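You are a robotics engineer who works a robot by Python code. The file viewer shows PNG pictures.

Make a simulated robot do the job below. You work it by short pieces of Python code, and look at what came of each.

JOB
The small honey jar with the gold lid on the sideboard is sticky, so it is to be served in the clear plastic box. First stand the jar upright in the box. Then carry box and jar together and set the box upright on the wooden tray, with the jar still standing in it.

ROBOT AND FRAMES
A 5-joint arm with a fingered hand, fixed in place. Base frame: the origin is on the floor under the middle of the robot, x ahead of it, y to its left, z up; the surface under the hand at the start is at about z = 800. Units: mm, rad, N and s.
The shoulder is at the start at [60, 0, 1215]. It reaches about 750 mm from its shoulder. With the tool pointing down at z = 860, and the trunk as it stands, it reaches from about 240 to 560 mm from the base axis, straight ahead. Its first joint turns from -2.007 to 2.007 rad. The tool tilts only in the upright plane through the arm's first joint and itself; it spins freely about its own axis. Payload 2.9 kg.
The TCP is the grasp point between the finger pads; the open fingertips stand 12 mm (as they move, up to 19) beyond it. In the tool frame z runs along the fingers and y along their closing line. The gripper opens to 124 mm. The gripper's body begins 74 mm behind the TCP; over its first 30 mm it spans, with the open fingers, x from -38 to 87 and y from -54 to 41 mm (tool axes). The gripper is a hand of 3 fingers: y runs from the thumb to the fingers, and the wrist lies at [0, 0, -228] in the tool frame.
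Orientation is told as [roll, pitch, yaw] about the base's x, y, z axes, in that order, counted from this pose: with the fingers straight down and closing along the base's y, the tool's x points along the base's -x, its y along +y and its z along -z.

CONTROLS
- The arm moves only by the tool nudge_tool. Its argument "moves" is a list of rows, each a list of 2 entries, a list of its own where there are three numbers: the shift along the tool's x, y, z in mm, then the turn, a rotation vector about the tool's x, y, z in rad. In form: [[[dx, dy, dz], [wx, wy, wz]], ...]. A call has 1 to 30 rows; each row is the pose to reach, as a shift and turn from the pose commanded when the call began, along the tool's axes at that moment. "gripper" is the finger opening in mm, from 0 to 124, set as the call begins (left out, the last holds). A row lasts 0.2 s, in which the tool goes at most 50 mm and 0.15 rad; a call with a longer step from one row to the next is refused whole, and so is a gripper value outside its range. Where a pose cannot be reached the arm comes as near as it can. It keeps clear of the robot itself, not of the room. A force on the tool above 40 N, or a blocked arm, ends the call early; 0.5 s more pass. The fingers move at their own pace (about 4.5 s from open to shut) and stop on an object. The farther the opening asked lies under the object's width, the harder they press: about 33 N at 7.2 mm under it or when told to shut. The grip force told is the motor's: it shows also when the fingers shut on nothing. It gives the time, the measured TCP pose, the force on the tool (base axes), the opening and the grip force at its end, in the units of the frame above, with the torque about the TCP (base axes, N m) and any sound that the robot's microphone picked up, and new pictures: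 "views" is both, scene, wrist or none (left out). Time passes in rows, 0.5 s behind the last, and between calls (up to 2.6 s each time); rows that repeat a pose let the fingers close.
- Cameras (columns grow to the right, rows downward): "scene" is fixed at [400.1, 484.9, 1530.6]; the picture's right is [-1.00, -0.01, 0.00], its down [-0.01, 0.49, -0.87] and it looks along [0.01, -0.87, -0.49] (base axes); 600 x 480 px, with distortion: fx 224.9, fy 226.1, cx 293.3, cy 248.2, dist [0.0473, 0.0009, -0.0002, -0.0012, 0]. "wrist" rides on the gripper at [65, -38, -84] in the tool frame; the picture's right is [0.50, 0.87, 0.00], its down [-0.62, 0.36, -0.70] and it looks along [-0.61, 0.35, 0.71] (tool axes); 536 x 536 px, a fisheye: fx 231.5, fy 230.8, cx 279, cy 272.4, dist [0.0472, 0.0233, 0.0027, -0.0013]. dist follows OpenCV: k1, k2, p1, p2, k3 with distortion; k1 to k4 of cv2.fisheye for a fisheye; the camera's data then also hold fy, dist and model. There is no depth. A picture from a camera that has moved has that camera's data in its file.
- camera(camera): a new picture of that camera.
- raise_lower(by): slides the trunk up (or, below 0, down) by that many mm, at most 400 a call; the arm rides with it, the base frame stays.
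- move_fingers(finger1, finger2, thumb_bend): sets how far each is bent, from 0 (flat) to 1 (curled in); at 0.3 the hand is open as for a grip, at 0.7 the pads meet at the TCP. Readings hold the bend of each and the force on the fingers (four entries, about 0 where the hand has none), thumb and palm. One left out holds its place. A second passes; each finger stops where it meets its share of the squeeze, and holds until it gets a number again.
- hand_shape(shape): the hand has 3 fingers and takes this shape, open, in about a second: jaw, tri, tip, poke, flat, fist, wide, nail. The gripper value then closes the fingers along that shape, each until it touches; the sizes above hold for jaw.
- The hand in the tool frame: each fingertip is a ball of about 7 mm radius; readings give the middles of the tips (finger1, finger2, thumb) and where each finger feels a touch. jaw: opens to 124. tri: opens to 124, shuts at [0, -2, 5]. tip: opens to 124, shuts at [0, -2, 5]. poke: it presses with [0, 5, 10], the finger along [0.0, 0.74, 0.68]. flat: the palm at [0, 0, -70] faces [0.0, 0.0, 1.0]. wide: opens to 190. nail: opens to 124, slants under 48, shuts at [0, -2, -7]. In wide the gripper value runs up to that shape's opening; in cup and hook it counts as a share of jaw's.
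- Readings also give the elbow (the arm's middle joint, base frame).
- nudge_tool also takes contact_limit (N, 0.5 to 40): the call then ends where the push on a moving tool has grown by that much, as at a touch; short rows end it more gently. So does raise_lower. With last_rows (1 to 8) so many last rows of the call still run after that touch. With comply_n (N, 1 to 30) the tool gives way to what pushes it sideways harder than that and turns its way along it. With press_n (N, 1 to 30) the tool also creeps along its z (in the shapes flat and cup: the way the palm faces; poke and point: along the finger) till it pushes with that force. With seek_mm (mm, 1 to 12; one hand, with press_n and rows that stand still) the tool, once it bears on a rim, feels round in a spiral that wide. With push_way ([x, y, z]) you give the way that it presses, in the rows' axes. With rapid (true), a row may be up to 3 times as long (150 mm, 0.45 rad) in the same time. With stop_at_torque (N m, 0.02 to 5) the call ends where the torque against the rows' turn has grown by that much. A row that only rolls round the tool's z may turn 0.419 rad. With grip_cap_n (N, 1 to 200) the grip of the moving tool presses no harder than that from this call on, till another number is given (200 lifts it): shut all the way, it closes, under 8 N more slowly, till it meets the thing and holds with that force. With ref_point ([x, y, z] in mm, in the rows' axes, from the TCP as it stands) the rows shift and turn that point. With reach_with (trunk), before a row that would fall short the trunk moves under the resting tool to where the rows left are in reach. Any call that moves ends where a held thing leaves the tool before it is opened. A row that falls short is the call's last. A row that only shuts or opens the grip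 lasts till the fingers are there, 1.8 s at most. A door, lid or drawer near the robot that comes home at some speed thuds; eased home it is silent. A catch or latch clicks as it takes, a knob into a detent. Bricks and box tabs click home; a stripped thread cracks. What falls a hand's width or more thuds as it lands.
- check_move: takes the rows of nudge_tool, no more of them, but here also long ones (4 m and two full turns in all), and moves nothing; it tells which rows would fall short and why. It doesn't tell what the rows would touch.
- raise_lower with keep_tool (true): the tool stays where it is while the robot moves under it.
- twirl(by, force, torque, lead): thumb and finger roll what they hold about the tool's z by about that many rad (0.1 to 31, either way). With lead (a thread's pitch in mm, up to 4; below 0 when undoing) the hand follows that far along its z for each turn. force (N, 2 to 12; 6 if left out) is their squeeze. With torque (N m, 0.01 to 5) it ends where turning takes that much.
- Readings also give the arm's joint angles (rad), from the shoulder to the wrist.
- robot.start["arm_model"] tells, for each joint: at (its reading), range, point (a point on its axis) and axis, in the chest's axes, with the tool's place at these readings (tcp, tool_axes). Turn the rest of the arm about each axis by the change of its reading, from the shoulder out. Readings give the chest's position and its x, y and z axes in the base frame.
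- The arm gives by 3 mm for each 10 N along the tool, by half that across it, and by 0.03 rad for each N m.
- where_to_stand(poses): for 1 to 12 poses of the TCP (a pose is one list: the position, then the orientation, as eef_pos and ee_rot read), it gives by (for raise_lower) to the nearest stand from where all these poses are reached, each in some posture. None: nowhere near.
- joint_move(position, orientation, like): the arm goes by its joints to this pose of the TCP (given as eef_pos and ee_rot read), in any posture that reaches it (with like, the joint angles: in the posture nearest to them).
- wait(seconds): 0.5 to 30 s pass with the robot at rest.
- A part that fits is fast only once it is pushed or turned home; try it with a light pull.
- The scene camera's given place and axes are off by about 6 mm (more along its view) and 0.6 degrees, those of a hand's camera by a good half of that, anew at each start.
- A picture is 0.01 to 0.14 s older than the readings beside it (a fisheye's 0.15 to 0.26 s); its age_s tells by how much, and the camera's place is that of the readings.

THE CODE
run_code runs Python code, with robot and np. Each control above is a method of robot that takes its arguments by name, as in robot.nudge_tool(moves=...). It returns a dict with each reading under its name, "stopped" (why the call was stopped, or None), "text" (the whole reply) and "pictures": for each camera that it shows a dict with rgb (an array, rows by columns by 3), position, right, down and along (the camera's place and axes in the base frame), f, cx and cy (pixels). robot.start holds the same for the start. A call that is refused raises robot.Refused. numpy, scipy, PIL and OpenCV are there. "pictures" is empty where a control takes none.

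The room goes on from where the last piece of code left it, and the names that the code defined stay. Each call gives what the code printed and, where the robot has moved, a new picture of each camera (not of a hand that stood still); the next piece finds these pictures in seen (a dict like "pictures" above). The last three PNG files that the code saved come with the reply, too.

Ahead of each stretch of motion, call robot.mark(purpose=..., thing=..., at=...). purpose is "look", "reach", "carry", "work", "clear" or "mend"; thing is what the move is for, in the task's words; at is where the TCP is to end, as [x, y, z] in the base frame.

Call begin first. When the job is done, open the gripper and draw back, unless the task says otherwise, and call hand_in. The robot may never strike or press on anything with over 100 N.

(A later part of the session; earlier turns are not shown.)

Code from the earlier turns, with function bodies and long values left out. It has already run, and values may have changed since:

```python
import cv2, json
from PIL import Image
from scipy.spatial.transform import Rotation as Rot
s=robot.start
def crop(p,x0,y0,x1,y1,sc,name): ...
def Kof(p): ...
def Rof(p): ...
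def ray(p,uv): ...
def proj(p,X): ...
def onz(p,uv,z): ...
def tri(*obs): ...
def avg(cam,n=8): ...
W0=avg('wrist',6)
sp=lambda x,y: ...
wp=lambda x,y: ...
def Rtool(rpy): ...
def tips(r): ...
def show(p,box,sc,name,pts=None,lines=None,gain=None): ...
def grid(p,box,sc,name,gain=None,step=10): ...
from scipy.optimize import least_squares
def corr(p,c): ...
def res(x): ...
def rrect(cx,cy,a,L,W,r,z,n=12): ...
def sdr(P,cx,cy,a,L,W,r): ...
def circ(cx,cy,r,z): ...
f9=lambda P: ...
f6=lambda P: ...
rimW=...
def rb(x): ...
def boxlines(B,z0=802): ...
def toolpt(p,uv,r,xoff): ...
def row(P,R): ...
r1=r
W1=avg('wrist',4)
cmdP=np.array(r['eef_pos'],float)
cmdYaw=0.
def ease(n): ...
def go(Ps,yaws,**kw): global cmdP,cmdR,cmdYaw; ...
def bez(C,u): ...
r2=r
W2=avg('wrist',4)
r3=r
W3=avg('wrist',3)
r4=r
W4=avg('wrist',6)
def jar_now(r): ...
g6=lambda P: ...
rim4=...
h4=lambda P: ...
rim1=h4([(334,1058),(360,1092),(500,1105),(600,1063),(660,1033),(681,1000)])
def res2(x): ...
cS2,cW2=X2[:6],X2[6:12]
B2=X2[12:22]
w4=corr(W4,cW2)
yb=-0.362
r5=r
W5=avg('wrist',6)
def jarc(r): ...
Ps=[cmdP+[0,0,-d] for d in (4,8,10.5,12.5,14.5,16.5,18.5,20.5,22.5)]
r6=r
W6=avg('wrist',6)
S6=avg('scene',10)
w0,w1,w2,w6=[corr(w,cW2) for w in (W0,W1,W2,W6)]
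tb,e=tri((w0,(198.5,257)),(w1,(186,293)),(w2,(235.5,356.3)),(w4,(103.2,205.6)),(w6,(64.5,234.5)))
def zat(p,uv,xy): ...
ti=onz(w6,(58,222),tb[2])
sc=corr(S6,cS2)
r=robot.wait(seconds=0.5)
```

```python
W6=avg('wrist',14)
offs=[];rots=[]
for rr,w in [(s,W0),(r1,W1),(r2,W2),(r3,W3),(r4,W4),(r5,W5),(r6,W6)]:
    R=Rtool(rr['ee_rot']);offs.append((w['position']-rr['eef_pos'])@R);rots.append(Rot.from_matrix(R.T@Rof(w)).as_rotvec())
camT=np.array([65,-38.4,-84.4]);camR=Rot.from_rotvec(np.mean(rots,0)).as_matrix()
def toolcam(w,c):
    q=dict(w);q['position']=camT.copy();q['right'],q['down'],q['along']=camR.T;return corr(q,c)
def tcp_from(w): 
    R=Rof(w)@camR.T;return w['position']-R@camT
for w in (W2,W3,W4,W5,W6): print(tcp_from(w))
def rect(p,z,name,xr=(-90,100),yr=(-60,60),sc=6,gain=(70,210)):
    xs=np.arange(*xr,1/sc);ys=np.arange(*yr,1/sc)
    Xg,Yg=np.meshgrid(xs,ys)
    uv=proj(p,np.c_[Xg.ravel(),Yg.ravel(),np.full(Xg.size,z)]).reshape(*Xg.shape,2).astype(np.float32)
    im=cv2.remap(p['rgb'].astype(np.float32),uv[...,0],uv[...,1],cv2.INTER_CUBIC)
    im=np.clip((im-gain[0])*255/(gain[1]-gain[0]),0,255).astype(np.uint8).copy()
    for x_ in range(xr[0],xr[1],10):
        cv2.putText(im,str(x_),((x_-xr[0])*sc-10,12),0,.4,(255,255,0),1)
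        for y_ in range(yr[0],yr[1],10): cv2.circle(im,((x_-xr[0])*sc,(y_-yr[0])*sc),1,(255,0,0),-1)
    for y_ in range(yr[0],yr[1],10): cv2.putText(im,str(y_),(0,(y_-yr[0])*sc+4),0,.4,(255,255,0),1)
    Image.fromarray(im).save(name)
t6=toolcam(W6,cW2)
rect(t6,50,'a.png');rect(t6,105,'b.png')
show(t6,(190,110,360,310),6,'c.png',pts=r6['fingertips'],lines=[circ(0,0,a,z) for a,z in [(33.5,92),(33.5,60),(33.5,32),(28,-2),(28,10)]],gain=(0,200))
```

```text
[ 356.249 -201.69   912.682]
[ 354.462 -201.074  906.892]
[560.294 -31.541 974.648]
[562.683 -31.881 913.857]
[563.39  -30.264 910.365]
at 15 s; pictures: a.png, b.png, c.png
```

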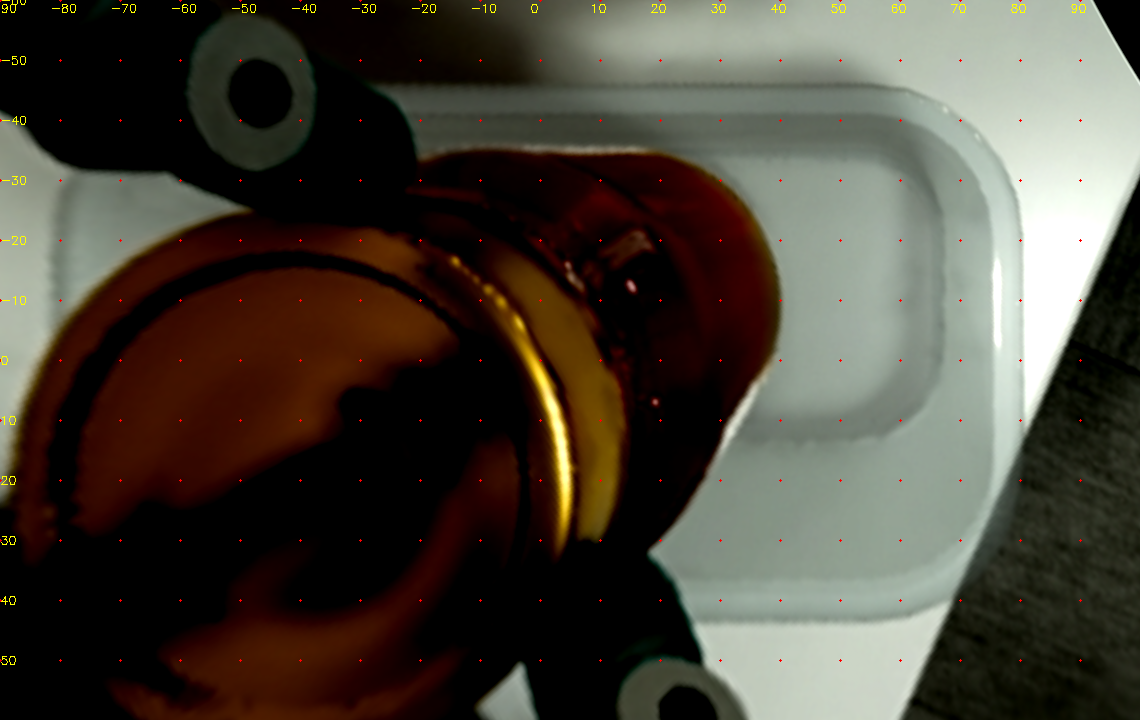

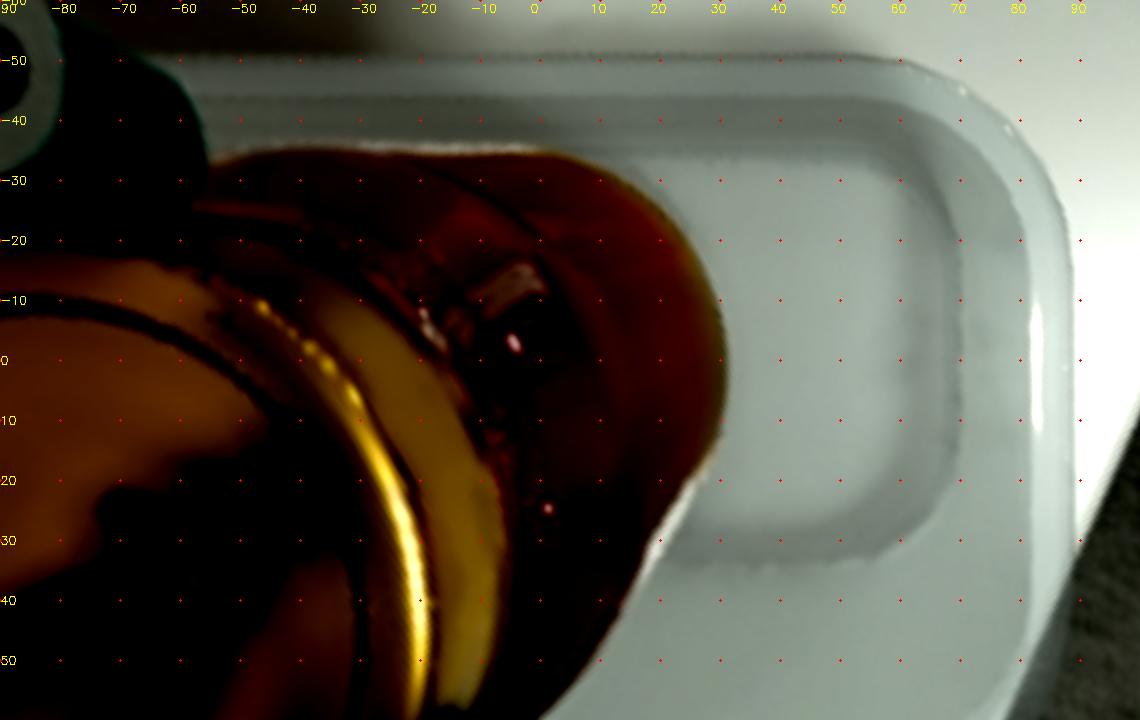

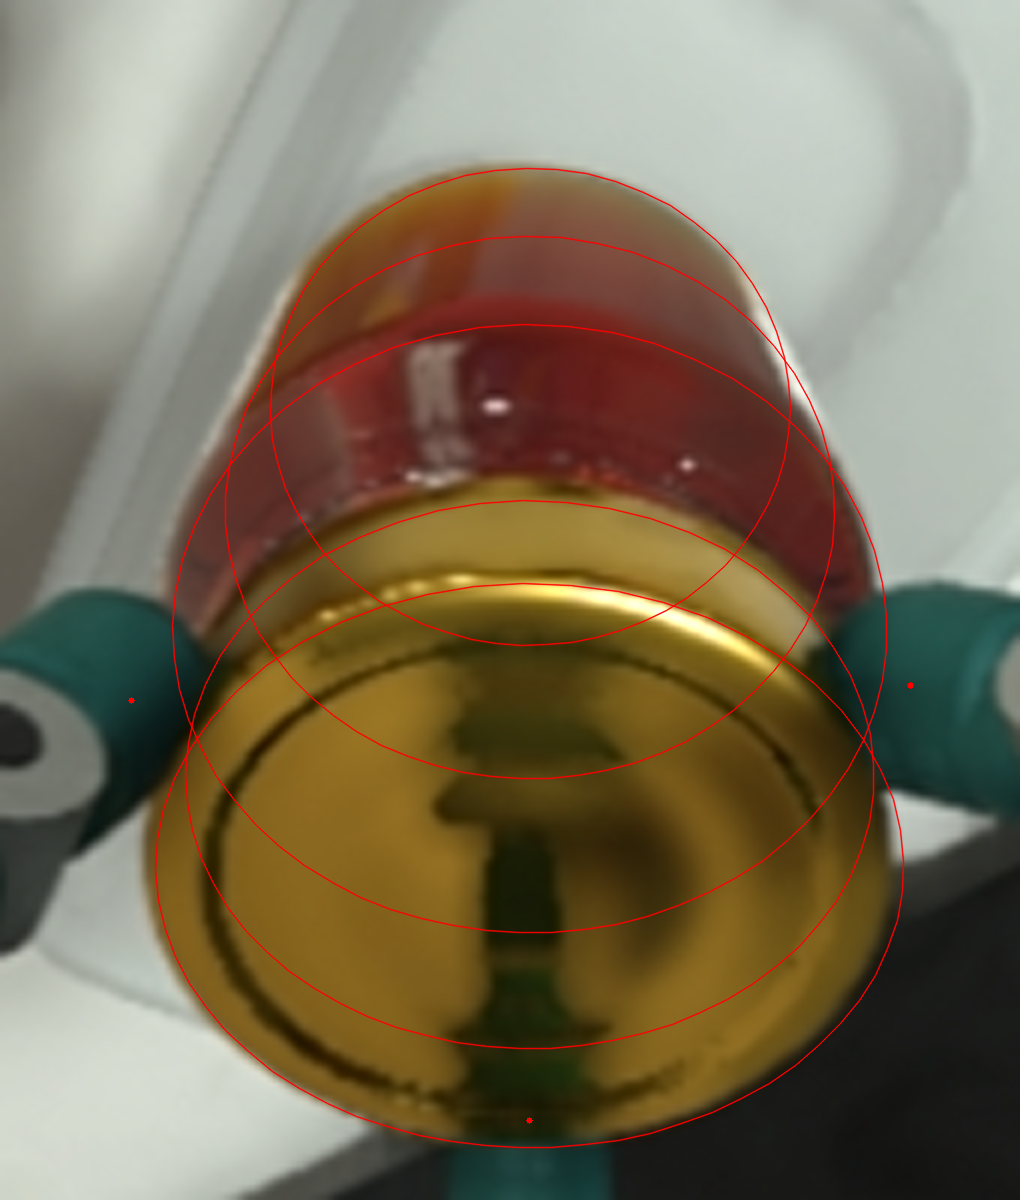

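```python
robot.mark(purpose='carry',thing='honey jar into the clear plastic box',at=[564,-30,902])
Ps=[cmdP+[0,0,-d] for d in np.arange(1,12)*1.0]
r=go(Ps,[cmdYaw]*len(Ps),contact_limit=7)
r7=r;S7=avg('scene',6);W7=avg('wrist',8);print(tcp_from(W7))
t7=toolcam(W7,cW2)
rect(t7,tcp_from(W7)[2]-860.3,'a.png')
grid(S7,(215,315,280,375),16,'s.png',gain=(30,160),step=5)
```

```text
time: 17.0
eef_pos: [564.7, -28.8, 910.0]
ee_rot: [-0.003, 0.007, -0.368]
wrist_force: [0.0, 0.5, -1.5]
ft_torque: [0.01, 0.01, -0.02]
grip_width: 54.0
gripper_force: 21.8
shape: jaw
bend: [0.54, 0.54, 0.52]
finger forces: [21.7, 20.4, 0.0, 0.1, 16.6, 0.0]
fingertips: [[27.7, 16.0, 5.4], [-28.4, 16.1, 4.9], [-0.2, -32.8, 3.7]]
touch: [[24.5, 13.7, 4.7], [-24.6, 15.1, 4.7], [0.5, -30.2, 3.2]]
joint angles: [0.061, 1.176, 0.0, 0.799, 0.0, 1.169, -1.265]
elbow: [342.4, -15.9, 1199.0]
joints allow a turn about the tool's z of: [4.189, -1.745]
trunk travel left (down, up): [-656.0, 334.0]
chest position: [2.5, 0.2, 1113.9]
chest axes: [[1.0, 0.0, -0.0015], [0.0, 1.0, -0.001], [0.0015, 0.001, 1.0]]
stopped in row 6: the force on the tool changed by as much as was asked; the commanded pose now lies on the row's line, as far along as the tool got
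[564.443 -30.606 909.111]
at 17 s; pictures: scene, wrist, a.png, s.png
```

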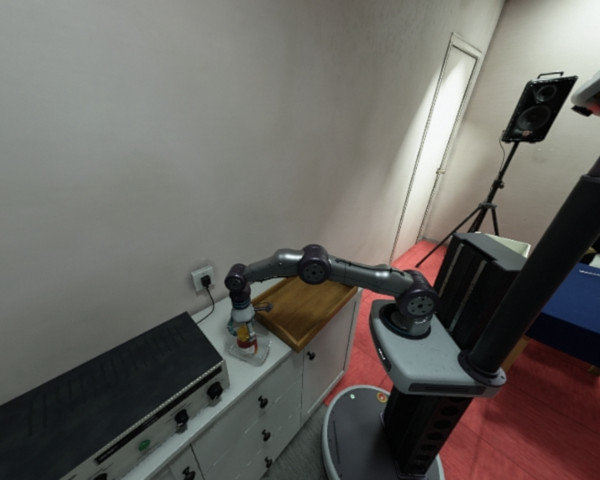

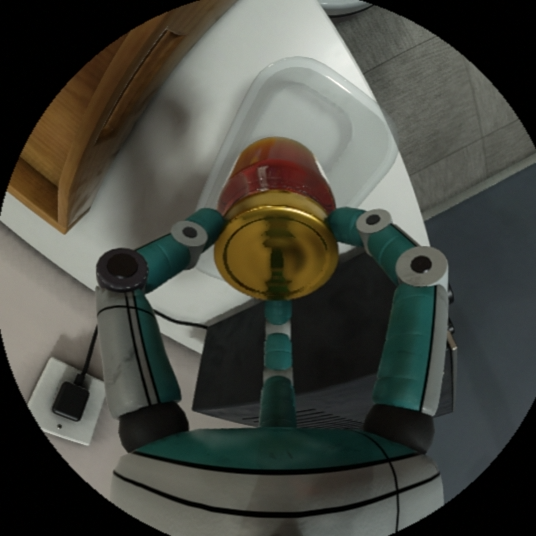

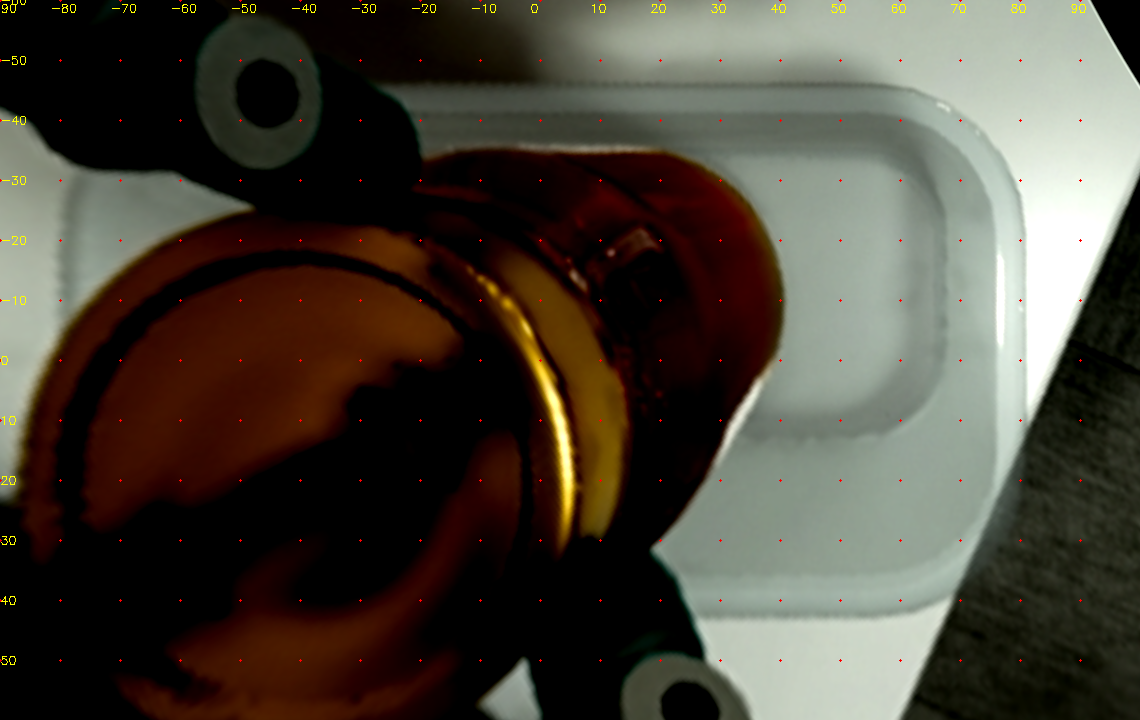

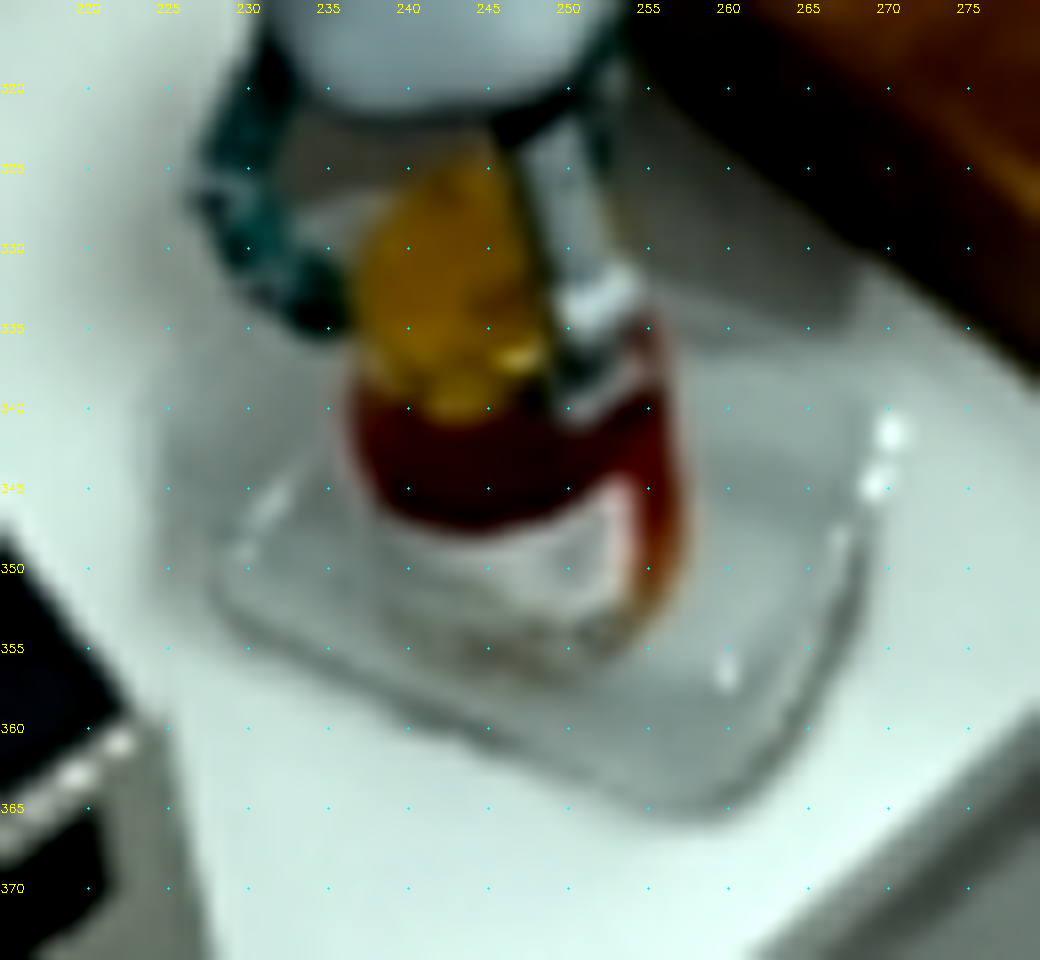

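```python
robot.mark(purpose='clear',thing='honey jar',at=[564,-30,910])
r=go([cmdP]*3,[cmdYaw]*3,gripper=64)
r8=r;S8=avg('scene',6);W8=avg('wrist',8);print(tcp_from(W8))
t8=toolcam(W8,cW2)
rect(t8,49.5,'a.png')
show(t8,(190,110,360,310),6,'c.png',pts=r8['fingertips'],lines=[circ(0,0,a,z) for a,z in [(33.5,92),(33.5,60),(33.5,32),(28,-2),(28,10)]],gain=(0,200))
grid(S8,(215,315,280,375),16,'s.png',gain=(30,160),step=5)
```

```text
time: 18.3
eef_pos: [564.9, -29.3, 908.7]
ee_rot: [-0.003, 0.005, -0.368]
wrist_force: [-0.2, 0.0, -0.6]
mean force: [0.17, 0.1, -0.26]
ft_torque: [0.03, 0.0, 0.01]
grip_width: 63.6
gripper_force: 0.0
shape: jaw
bend: [0.5, 0.5, 0.49]
finger forces: [0.0, 0.1, 0.0, 0.0, 0.0, 0.0]
fingertips: [[32.9, 18.6, 5.7], [-32.9, 18.9, 5.6], [-0.2, -38.7, 4.9]]
joint angles: [0.059, 1.178, 0.0, 0.799, 0.0, 1.166, -1.264]
elbow: [345.5, -19.2, 1196.5]
joints allow a turn about the tool's z of: [4.189, -1.745]
trunk travel left (down, up): [-656.0, 334.0]
chest position: [2.3, 0.2, 1114.0]
chest axes: [[1.0, 0.0, -0.0013], [0.0, 1.0, -0.001], [0.0013, 0.001, 1.0]]
[563.589 -30.138 909.466]
at 18 s; pictures: scene, wrist, a.png, c.png, s.png
```

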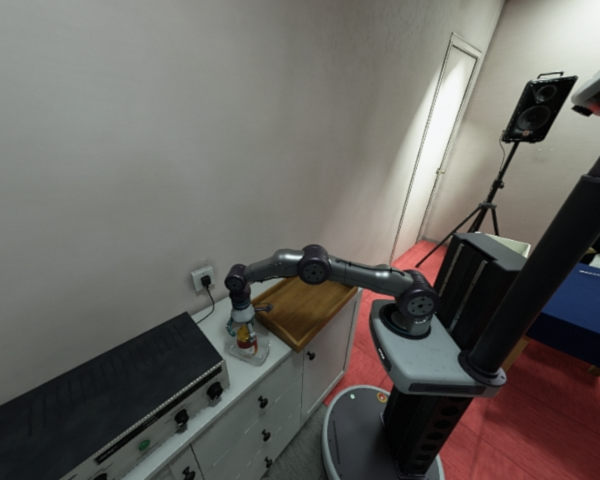

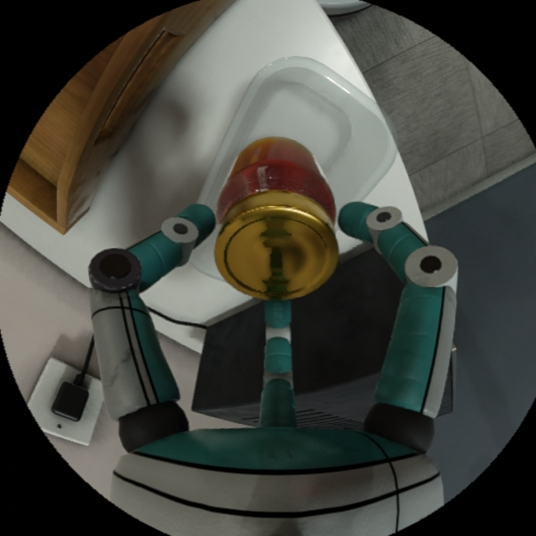

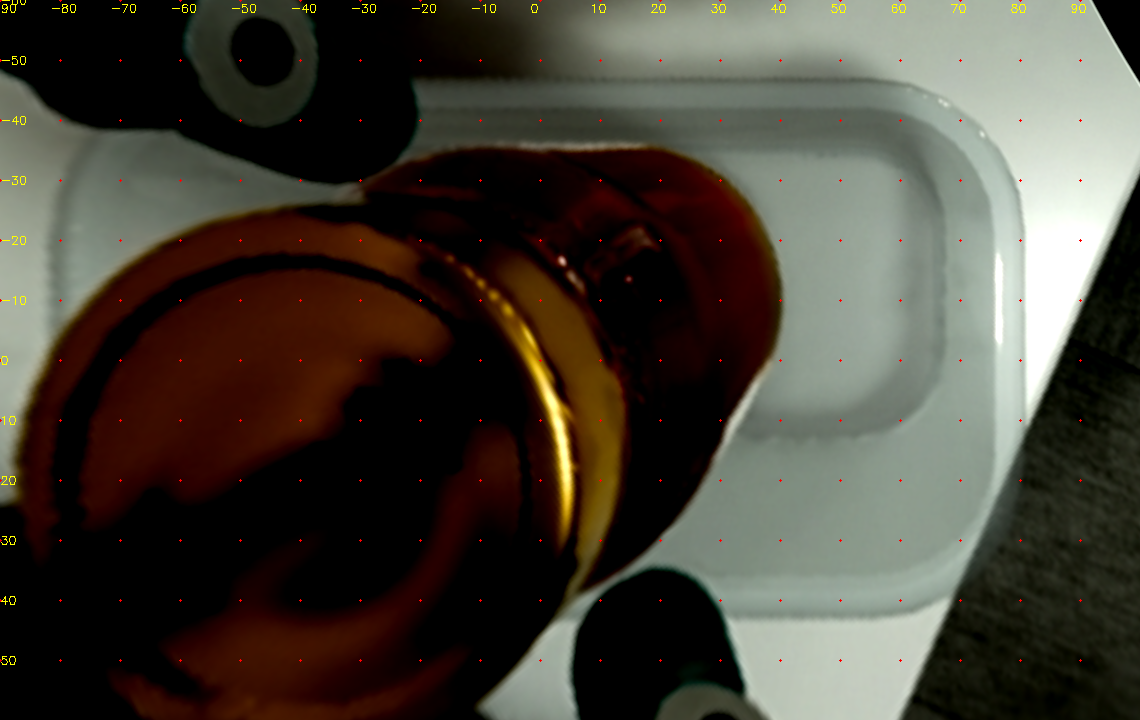

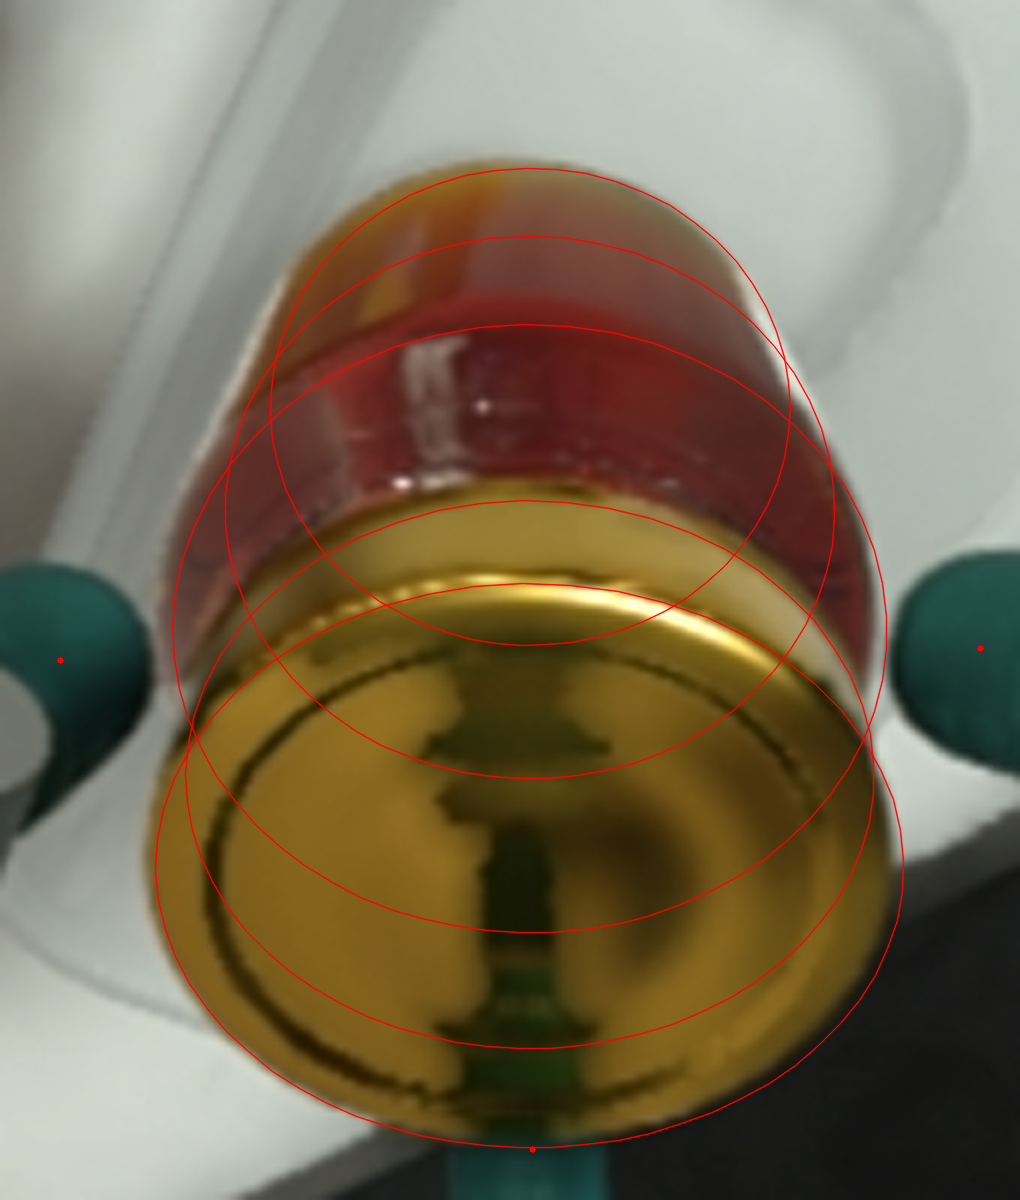

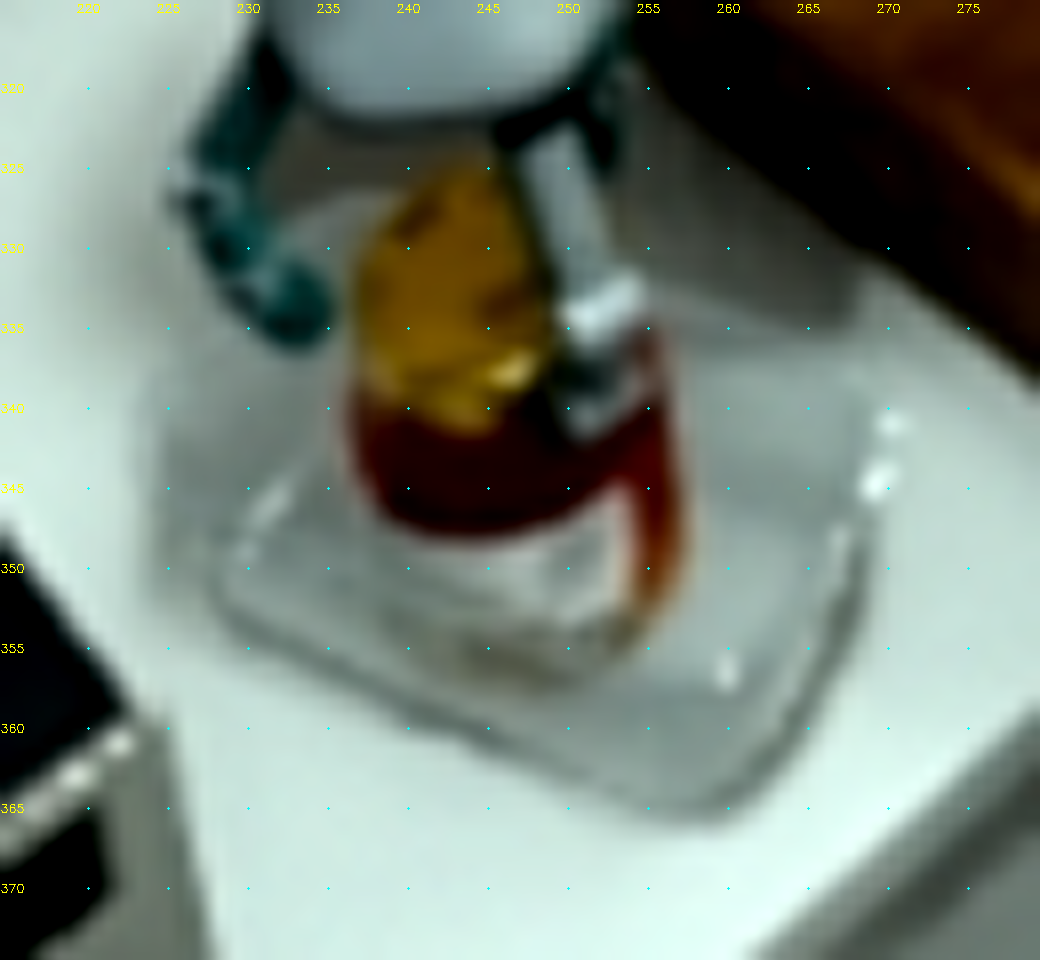

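```python
a2t=lambda P:np.c_[np.array(P)/6+[-90,-60],np.full(len(P),49.5)]
rim8=proj(t8,a2t([(420,77),(650,78),(870,79),(950,102),(1000,155),(1025,240),(1027,350),(1026,440),(1000,540),(950,592),(880,616),(730,617),(52,300),(52,240),(72,170),(105,130)]))
rim2=np.array([(324.2,369.5),(335,375),(352,377.3),(365,375.3),(379,368.5)])
def smoothcam(w,r):
    q=dict(w);q['position']=(w['position']+np.array(r['eef_pos'])+Rtool(r['ee_rot'])@camT)/2;return corr(q,cW2)
views=[(smoothcam(W0,s),rimW,2),(smoothcam(W1,r1),rim1,2.5),(smoothcam(W2,r2),rim2,2.5),(smoothcam(W4,r4),rim4,.7),(smoothcam(W8,r8),rim8,.6)]
def rb3(x):
    out=[x[7:]/.6]
    for i,(p,uv,sg) in enumerate(views):
        q=dict(p);q['position']=p['position']+x[7+3*i:10+3*i]
        out.append(sdr(onz(q,uv,x[6]),*x[:6])/sg)
    return np.concatenate(out)
o=least_squares(rb3,np.r_[B2[:7],np.zeros(15)]);B3=o.x[:7];print(B3,o.cost)
def tp(uv,xo):
    d=ray(t8,uv);o=t8['position'];P=o+d*(xo-o[0])/d[0];return np.array([-P[1],P[2]])
FJ=[]
for j1,j2,tip in [((123,265),(190,232),(32.8,3.7)),((114.5,266),(181,229),(38.7,4.9)),((103,266),(157,219),(50.4,4.9)),((111,267),(124,206),(68.6,5.1))]:
    FJ.append([[32,-75],tp(j1,9),tp(j2,7.5),tip])
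FJ=np.array(FJ,float);print(FJ)
def finger(rho):
    J=np.array([[np.interp(rho,FJ[:,3,0],FJ[:,j,k]) for k in range(2)] for j in range(4)])
    return np.concatenate([np.linspace(J[i],J[i+1],15) for i in range(3)])
zlid=912.3
def jar_d(P):
    rr=np.hypot(P[:,0],P[:,1])
    d1=np.hypot(np.maximum(rr-26.5,0),np.maximum(P[:,2]-zlid+1.5,0))-1.5
    d2=np.hypot(np.maximum(rr-34,0),np.maximum(P[:,2]-886,0))
    return np.minimum(d1,d2)
def evalgrip(phi,du,dn,z):
    out=[]
    for ang in np.radians([150,30,-90])+phi:
        for rho in np.arange(68.6,35,-.25):
            F=finger(rho);P=np.c_[du+F[:,0]*np.cos(ang),dn+F[:,0]*np.sin(ang),z-F[:,1]]
            d=np.hypot(sdr(P,0,0,0,*B3[3:6]),np.maximum(np.abs(P[:,2]-B3[6]+1)-1,0)).min()
            if d<5.5:break
        out.append((round(rho,1),round(jar_d(P).min()-8,1)))
    return out
for z in (858,856,854,852):
    print(z,'long side',evalgrip(0,0,16,z))
    for du in (-24,-29,-34): print(z,du,evalgrip(np.pi/6,du,0,z))
```

```text
[563.823 -30.105  -0.358 161.638  89.991  27.585 860.6  ] 11.152385715680614
[[[ 32.    -75.   ]
  [ 52.088 -39.295]
  [ 39.298 -14.535]
  [ 32.8     3.7  ]]

 [[ 32.    -75.   ]
  [ 53.954 -40.626]
  [ 42.597 -14.852]
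  [ 38.7     4.9  ]]

 [[ 32.    -75.   ]
  [ 56.647 -41.992]
  [ 51.763 -14.686]
  [ 50.4     4.9  ]]

 [[ 32.    -75.   ]
  [ 54.622 -41.341]
  [ 64.525 -14.811]
  [ 68.6     5.1  ]]]
858 long side [(np.float64(68.6), np.float64(15.8)), (np.float64(68.6), np.float64(15.8)), (np.float64(68.1), np.float64(-5.6))]
858 -24 [(np.float64(63.1), np.float64(27.4)), (np.float64(58.6), np.float64(3.3)), (np.float64(58.6), np.float64(3.3))]
858 -29 [(np.float64(57.6), np.float64(31.5)), (np.float64(58.6), np.float64(3.9)), (np.float64(58.6), np.float64(3.9))]
858 -34 [(np.float64(51.8), np.float64(35.8)), (np.float64(58.6), np.float64(5.0)), (np.float64(58.6), np.float64(5.0))]
856 long side [(np.float64(68.6), np.float64(14.7)), (np.float64(68.6), np.float64(14.7)), (np.float64(68.4), np.float64(-6.9))]
856 -24 [(np.float64(63.6), np.float64(26.3)), (np.float64(58.8), np.float64(2.2)), (np.float64(58.8), np.float64(2.2))]
856 -29 [(np.float64(57.6), np.float64(30.5)), (np.float64(58.8), np.float64(2.9)), (np.float64(58.8), np.float64(2.9))]
856 -34 [(np.float64(51.8), np.float64(34.9)), (np.float64(58.8), np.float64(4.1)), (np.float64(58.8), np.float64(4.1))]
854 long side [(np.float64(68.6), np.float64(13.7)), (np.float64(68.6), np.float64(13.7)), (np.float64(68.6), np.float64(-7.9))]
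854 -24 [(np.float64(63.8), np.float64(25.2)), (np.float64(58.8), np.float64(1.3)), (np.float64(58.8), np.float64(1.3))]
854 -29 [(np.float64(57.6), np.float64(29.5)), (np.float64(58.8), np.float64(2.0)), (np.float64(58.8), np.float64(2.0))]
854 -34 [(np.float64(51.8), np.float64(34.0)), (np.float64(58.8), np.float64(3.3)), (np.float64(58.8), np.float64(3.3))]
852 long side [(np.float64(68.6), np.float64(12.6)), (np.float64(68.6), np.float64(12.6)), (np.float64(68.6), np.float64(-8.7))]
852 -24 [(np.float64(64.1), np.float64(24.2)), (np.float64(59.1), np.float64(0.2)), (np.float64(59.1), np.float64(0.2))]
852 -29 [(np.float64(57.8), np.float64(28.6)), (np.float64(59.1), np.float64(1.0)), (np.float64(59.1), np.float64(1.0))]
852 -34 [(np.float64(51.6), np.float64(33.2)), (np.float64(59.1), np.float64(2.4)), (np.float64(59.1), np.float64(2.4))]
at 18 s; pictures: none, as the robot has not moved
```

```python
cmdP=np.array([564.3,-30.0,909.3]);cmdYaw=-0.368;cmdR=Rtool([0,0,cmdYaw])
ab=-0.360;ub=np.array([np.cos(ab),np.sin(ab),0]);G=np.array([563.9,-30.8,856])-26.5*ub;yg=ab+np.pi/6
robot.mark(purpose='reach',thing='clear plastic box',at=G.round().tolist())
n=17
h=np.r_[0,ease(10),np.ones(n-11)];v=np.r_[np.zeros(4),ease(n-4)]
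Ps=[np.r_[cmdP[:2]+(G-cmdP)[:2]*a,cmdP[2]+(G-cmdP)[2]*b] for a,b in zip(h,v)]
ys=cmdYaw+(yg-cmdYaw)*h
r=go(Ps,ys,gripper=124,contact_limit=5)
r9=r;S9=avg('scene',5);W9=avg('wrist',8);print(tcp_from(W9),G)
t9=toolcam(W9,cW2)
rect(t9,(tcp_from(W9)[2]+r['eef_pos'][2])/2-860.6,'a.png',xr=(-110,90),yr=(-90,70),sc=5,gain=(0,210))
show(smoothcam(W9,r9),(60,30,500,400),2.5,'w.png',lines=[rrect(*B3)],pts=tips(r9),gain=(0,210))
grid(S9,(215,310,290,380),14,'s.png',gain=(0,160),step=5)
```

```text
time: 23.1
eef_pos: [539.3, -21.0, 854.7]
ee_rot: [0.001, 0.003, 0.168]
wrist_force: [-0.3, 0.0, 0.4]
ft_torque: [0.02, 0.01, -0.01]
grip_width: 123.8
gripper_force: 0.1
shape: jaw
bend: [0.3, 0.3, 0.3]
finger forces: [0.0, 0.1, 0.0, 0.1, 0.0, 0.0]
fingertips: [[59.5, 34.0, 5.0], [-59.7, 34.5, 4.6], [0.2, -69.0, 5.1]]
joint angles: [0.045, 1.159, 0.0, 1.101, 0.0, 0.883, -1.787]
elbow: [342.1, -12.4, 1202.7]
joints allow a turn about the tool's z of: [4.712, -1.222]
trunk travel left (down, up): [-656.0, 334.0]
chest position: [2.2, 0.2, 1114.0]
chest axes: [[1.0, 0.0, -0.0013], [0.0, 1.0, -0.001], [0.0013, 0.001, 1.0]]
[538.188 -21.436 855.429] [539.099 -21.465 856.   ]
at 23 s; pictures: scene, wrist, a.png, w.png, s.png
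```

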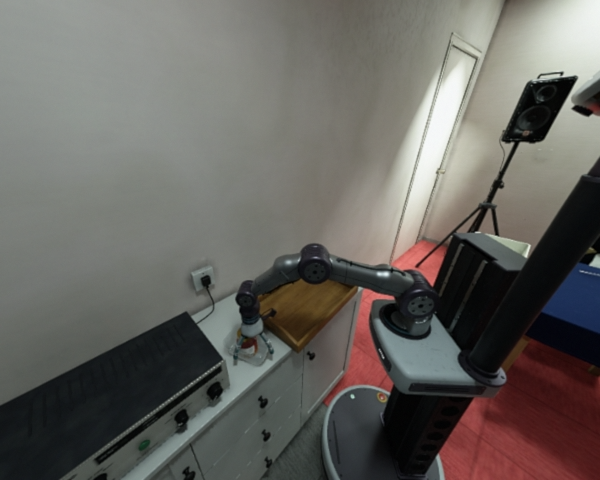

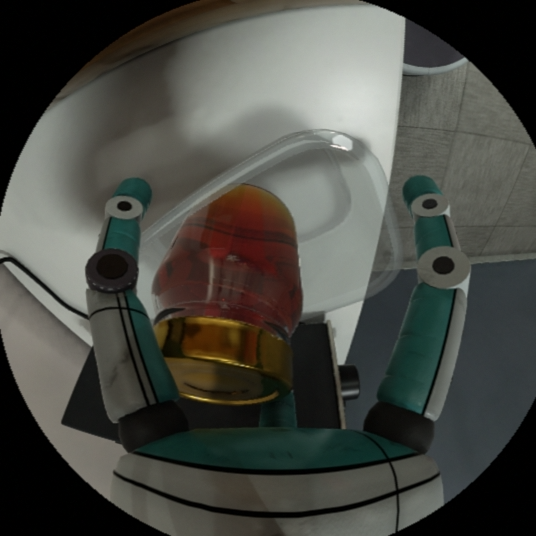

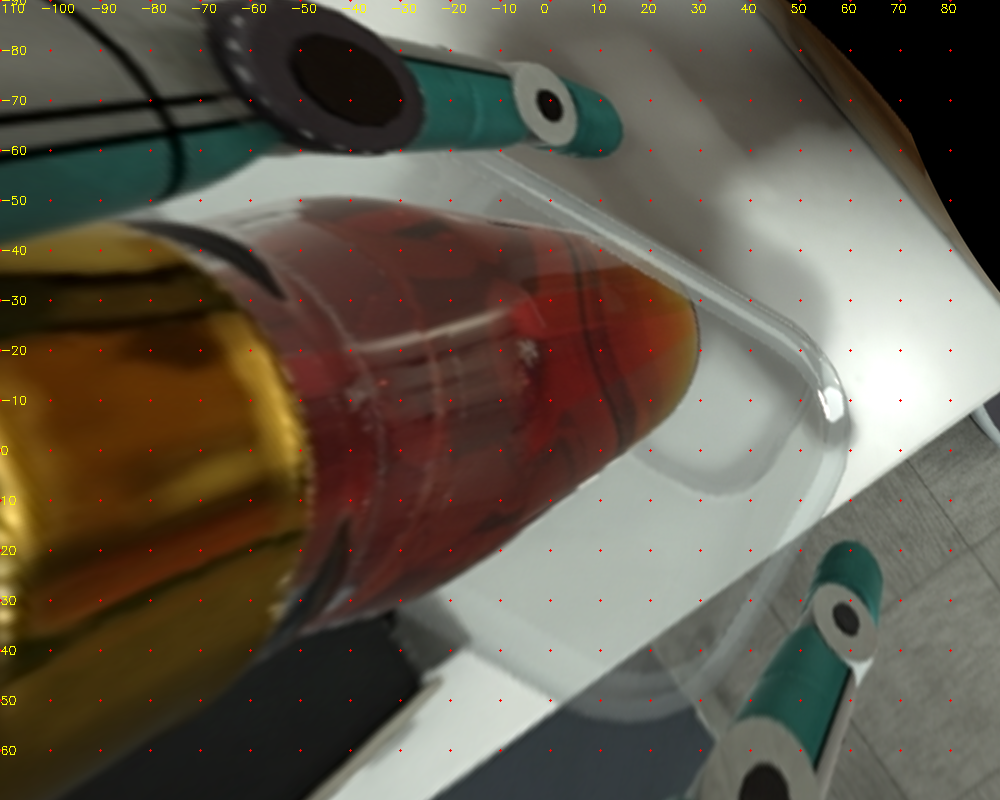

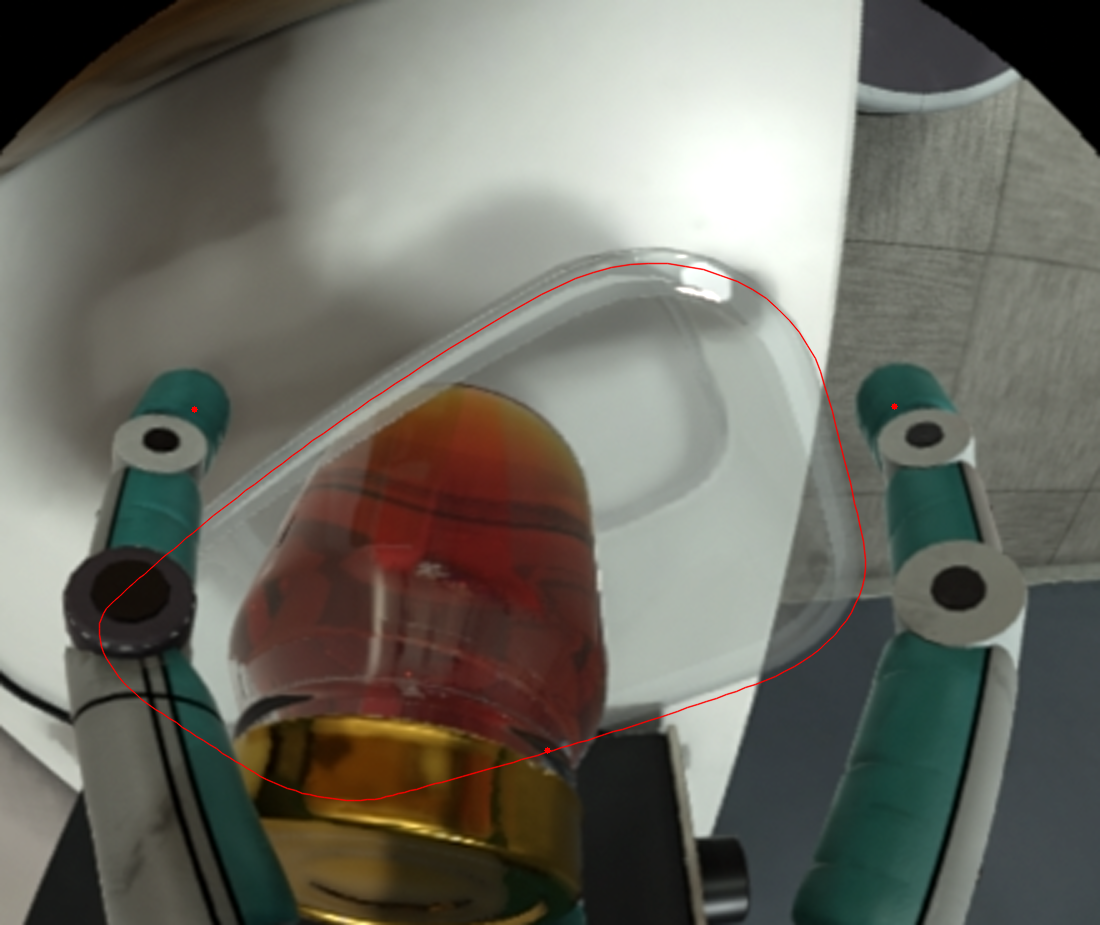

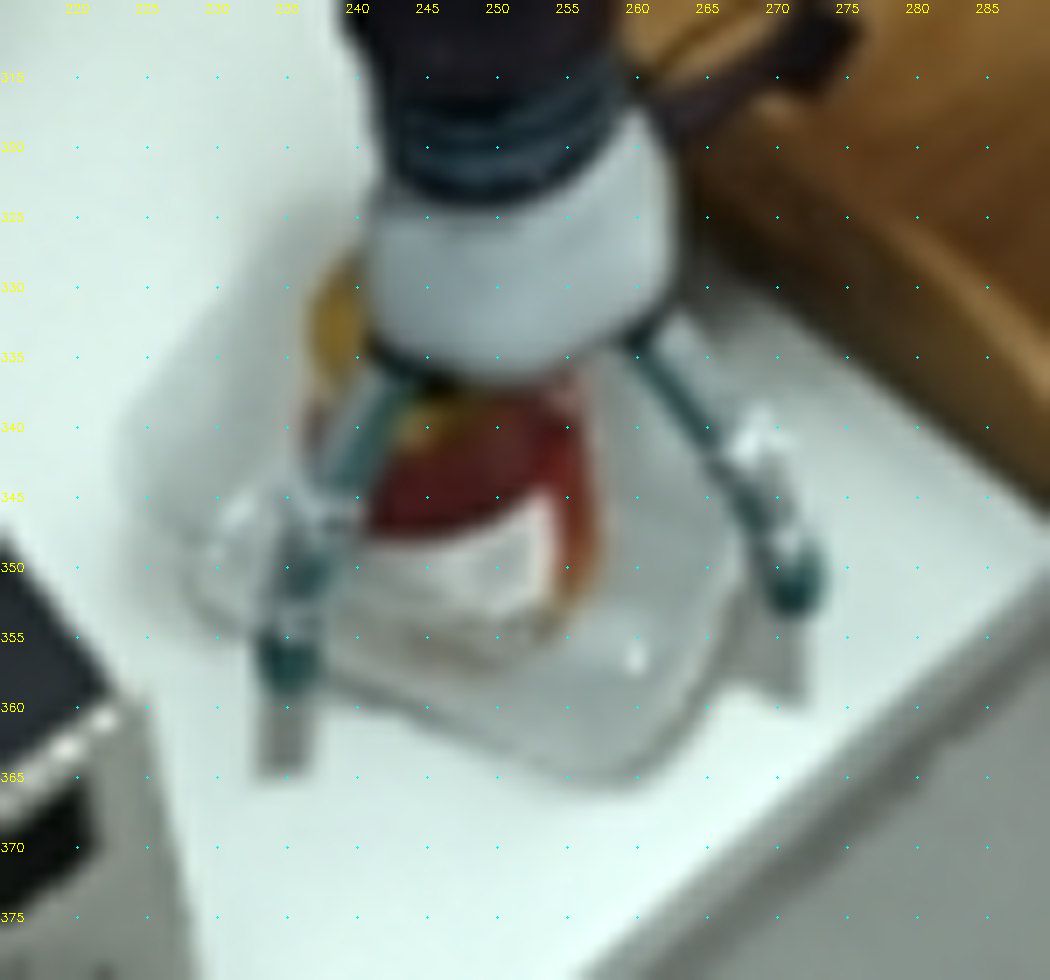

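```python
robot.mark(purpose='reach',thing='clear plastic box',at=G.round().tolist())
r=go([cmdP]*4,[cmdYaw]*4,gripper=80,grip_cap_n=18)
r10=r;S10=avg('scene',5);W10=avg('wrist',6);print(tcp_from(W10))
show(smoothcam(W10,r10),(60,30,500,440),2.5,'w.png',lines=[rrect(*B3)],pts=tips(r10),gain=(0,210))
grid(S10,(215,310,290,380),14,'s.png',gain=(0,160),step=5)
```

```text
time: 25.9
eef_pos: [539.2, -20.8, 853.2]
ee_rot: [0.0, 0.005, 0.167]
wrist_force: [-0.4, 0.3, -0.1]
mean force: [-0.83, -0.01, -0.09]
ft_torque: [-0.09, 0.09, -0.05]
grip_width: 96.4
gripper_force: 17.9
shape: jaw
bend: [0.42, 0.4, 0.37]
finger forces: [11.8, 16.8, 0.1, 0.1, 17.5, 0.1]
fingertips: [[42.1, 24.0, 6.4], [-45.6, 27.0, 5.3], [0.5, -57.9, 5.9]]
touch: [[40.9, 25.4, -1.8], [-46.2, 25.1, -1.9], [-2.3, -54.8, -3.6]]
joint angles: [0.047, 1.164, 0.0, 1.089, 0.0, 0.892, -1.785]
elbow: [341.5, -10.0, 1201.4]
joints allow a turn about the tool's z of: [4.712, -1.222]
trunk travel left (down, up): [-656.0, 334.0]
chest position: [2.5, 0.2, 1113.9]
chest axes: [[1.0, 0.0, -0.0016], [0.0, 1.0, -0.001], [0.0016, 0.001, 1.0]]
[539.282 -22.185 854.899]
at 26 s; pictures: scene, wrist, w.png, s.png
```

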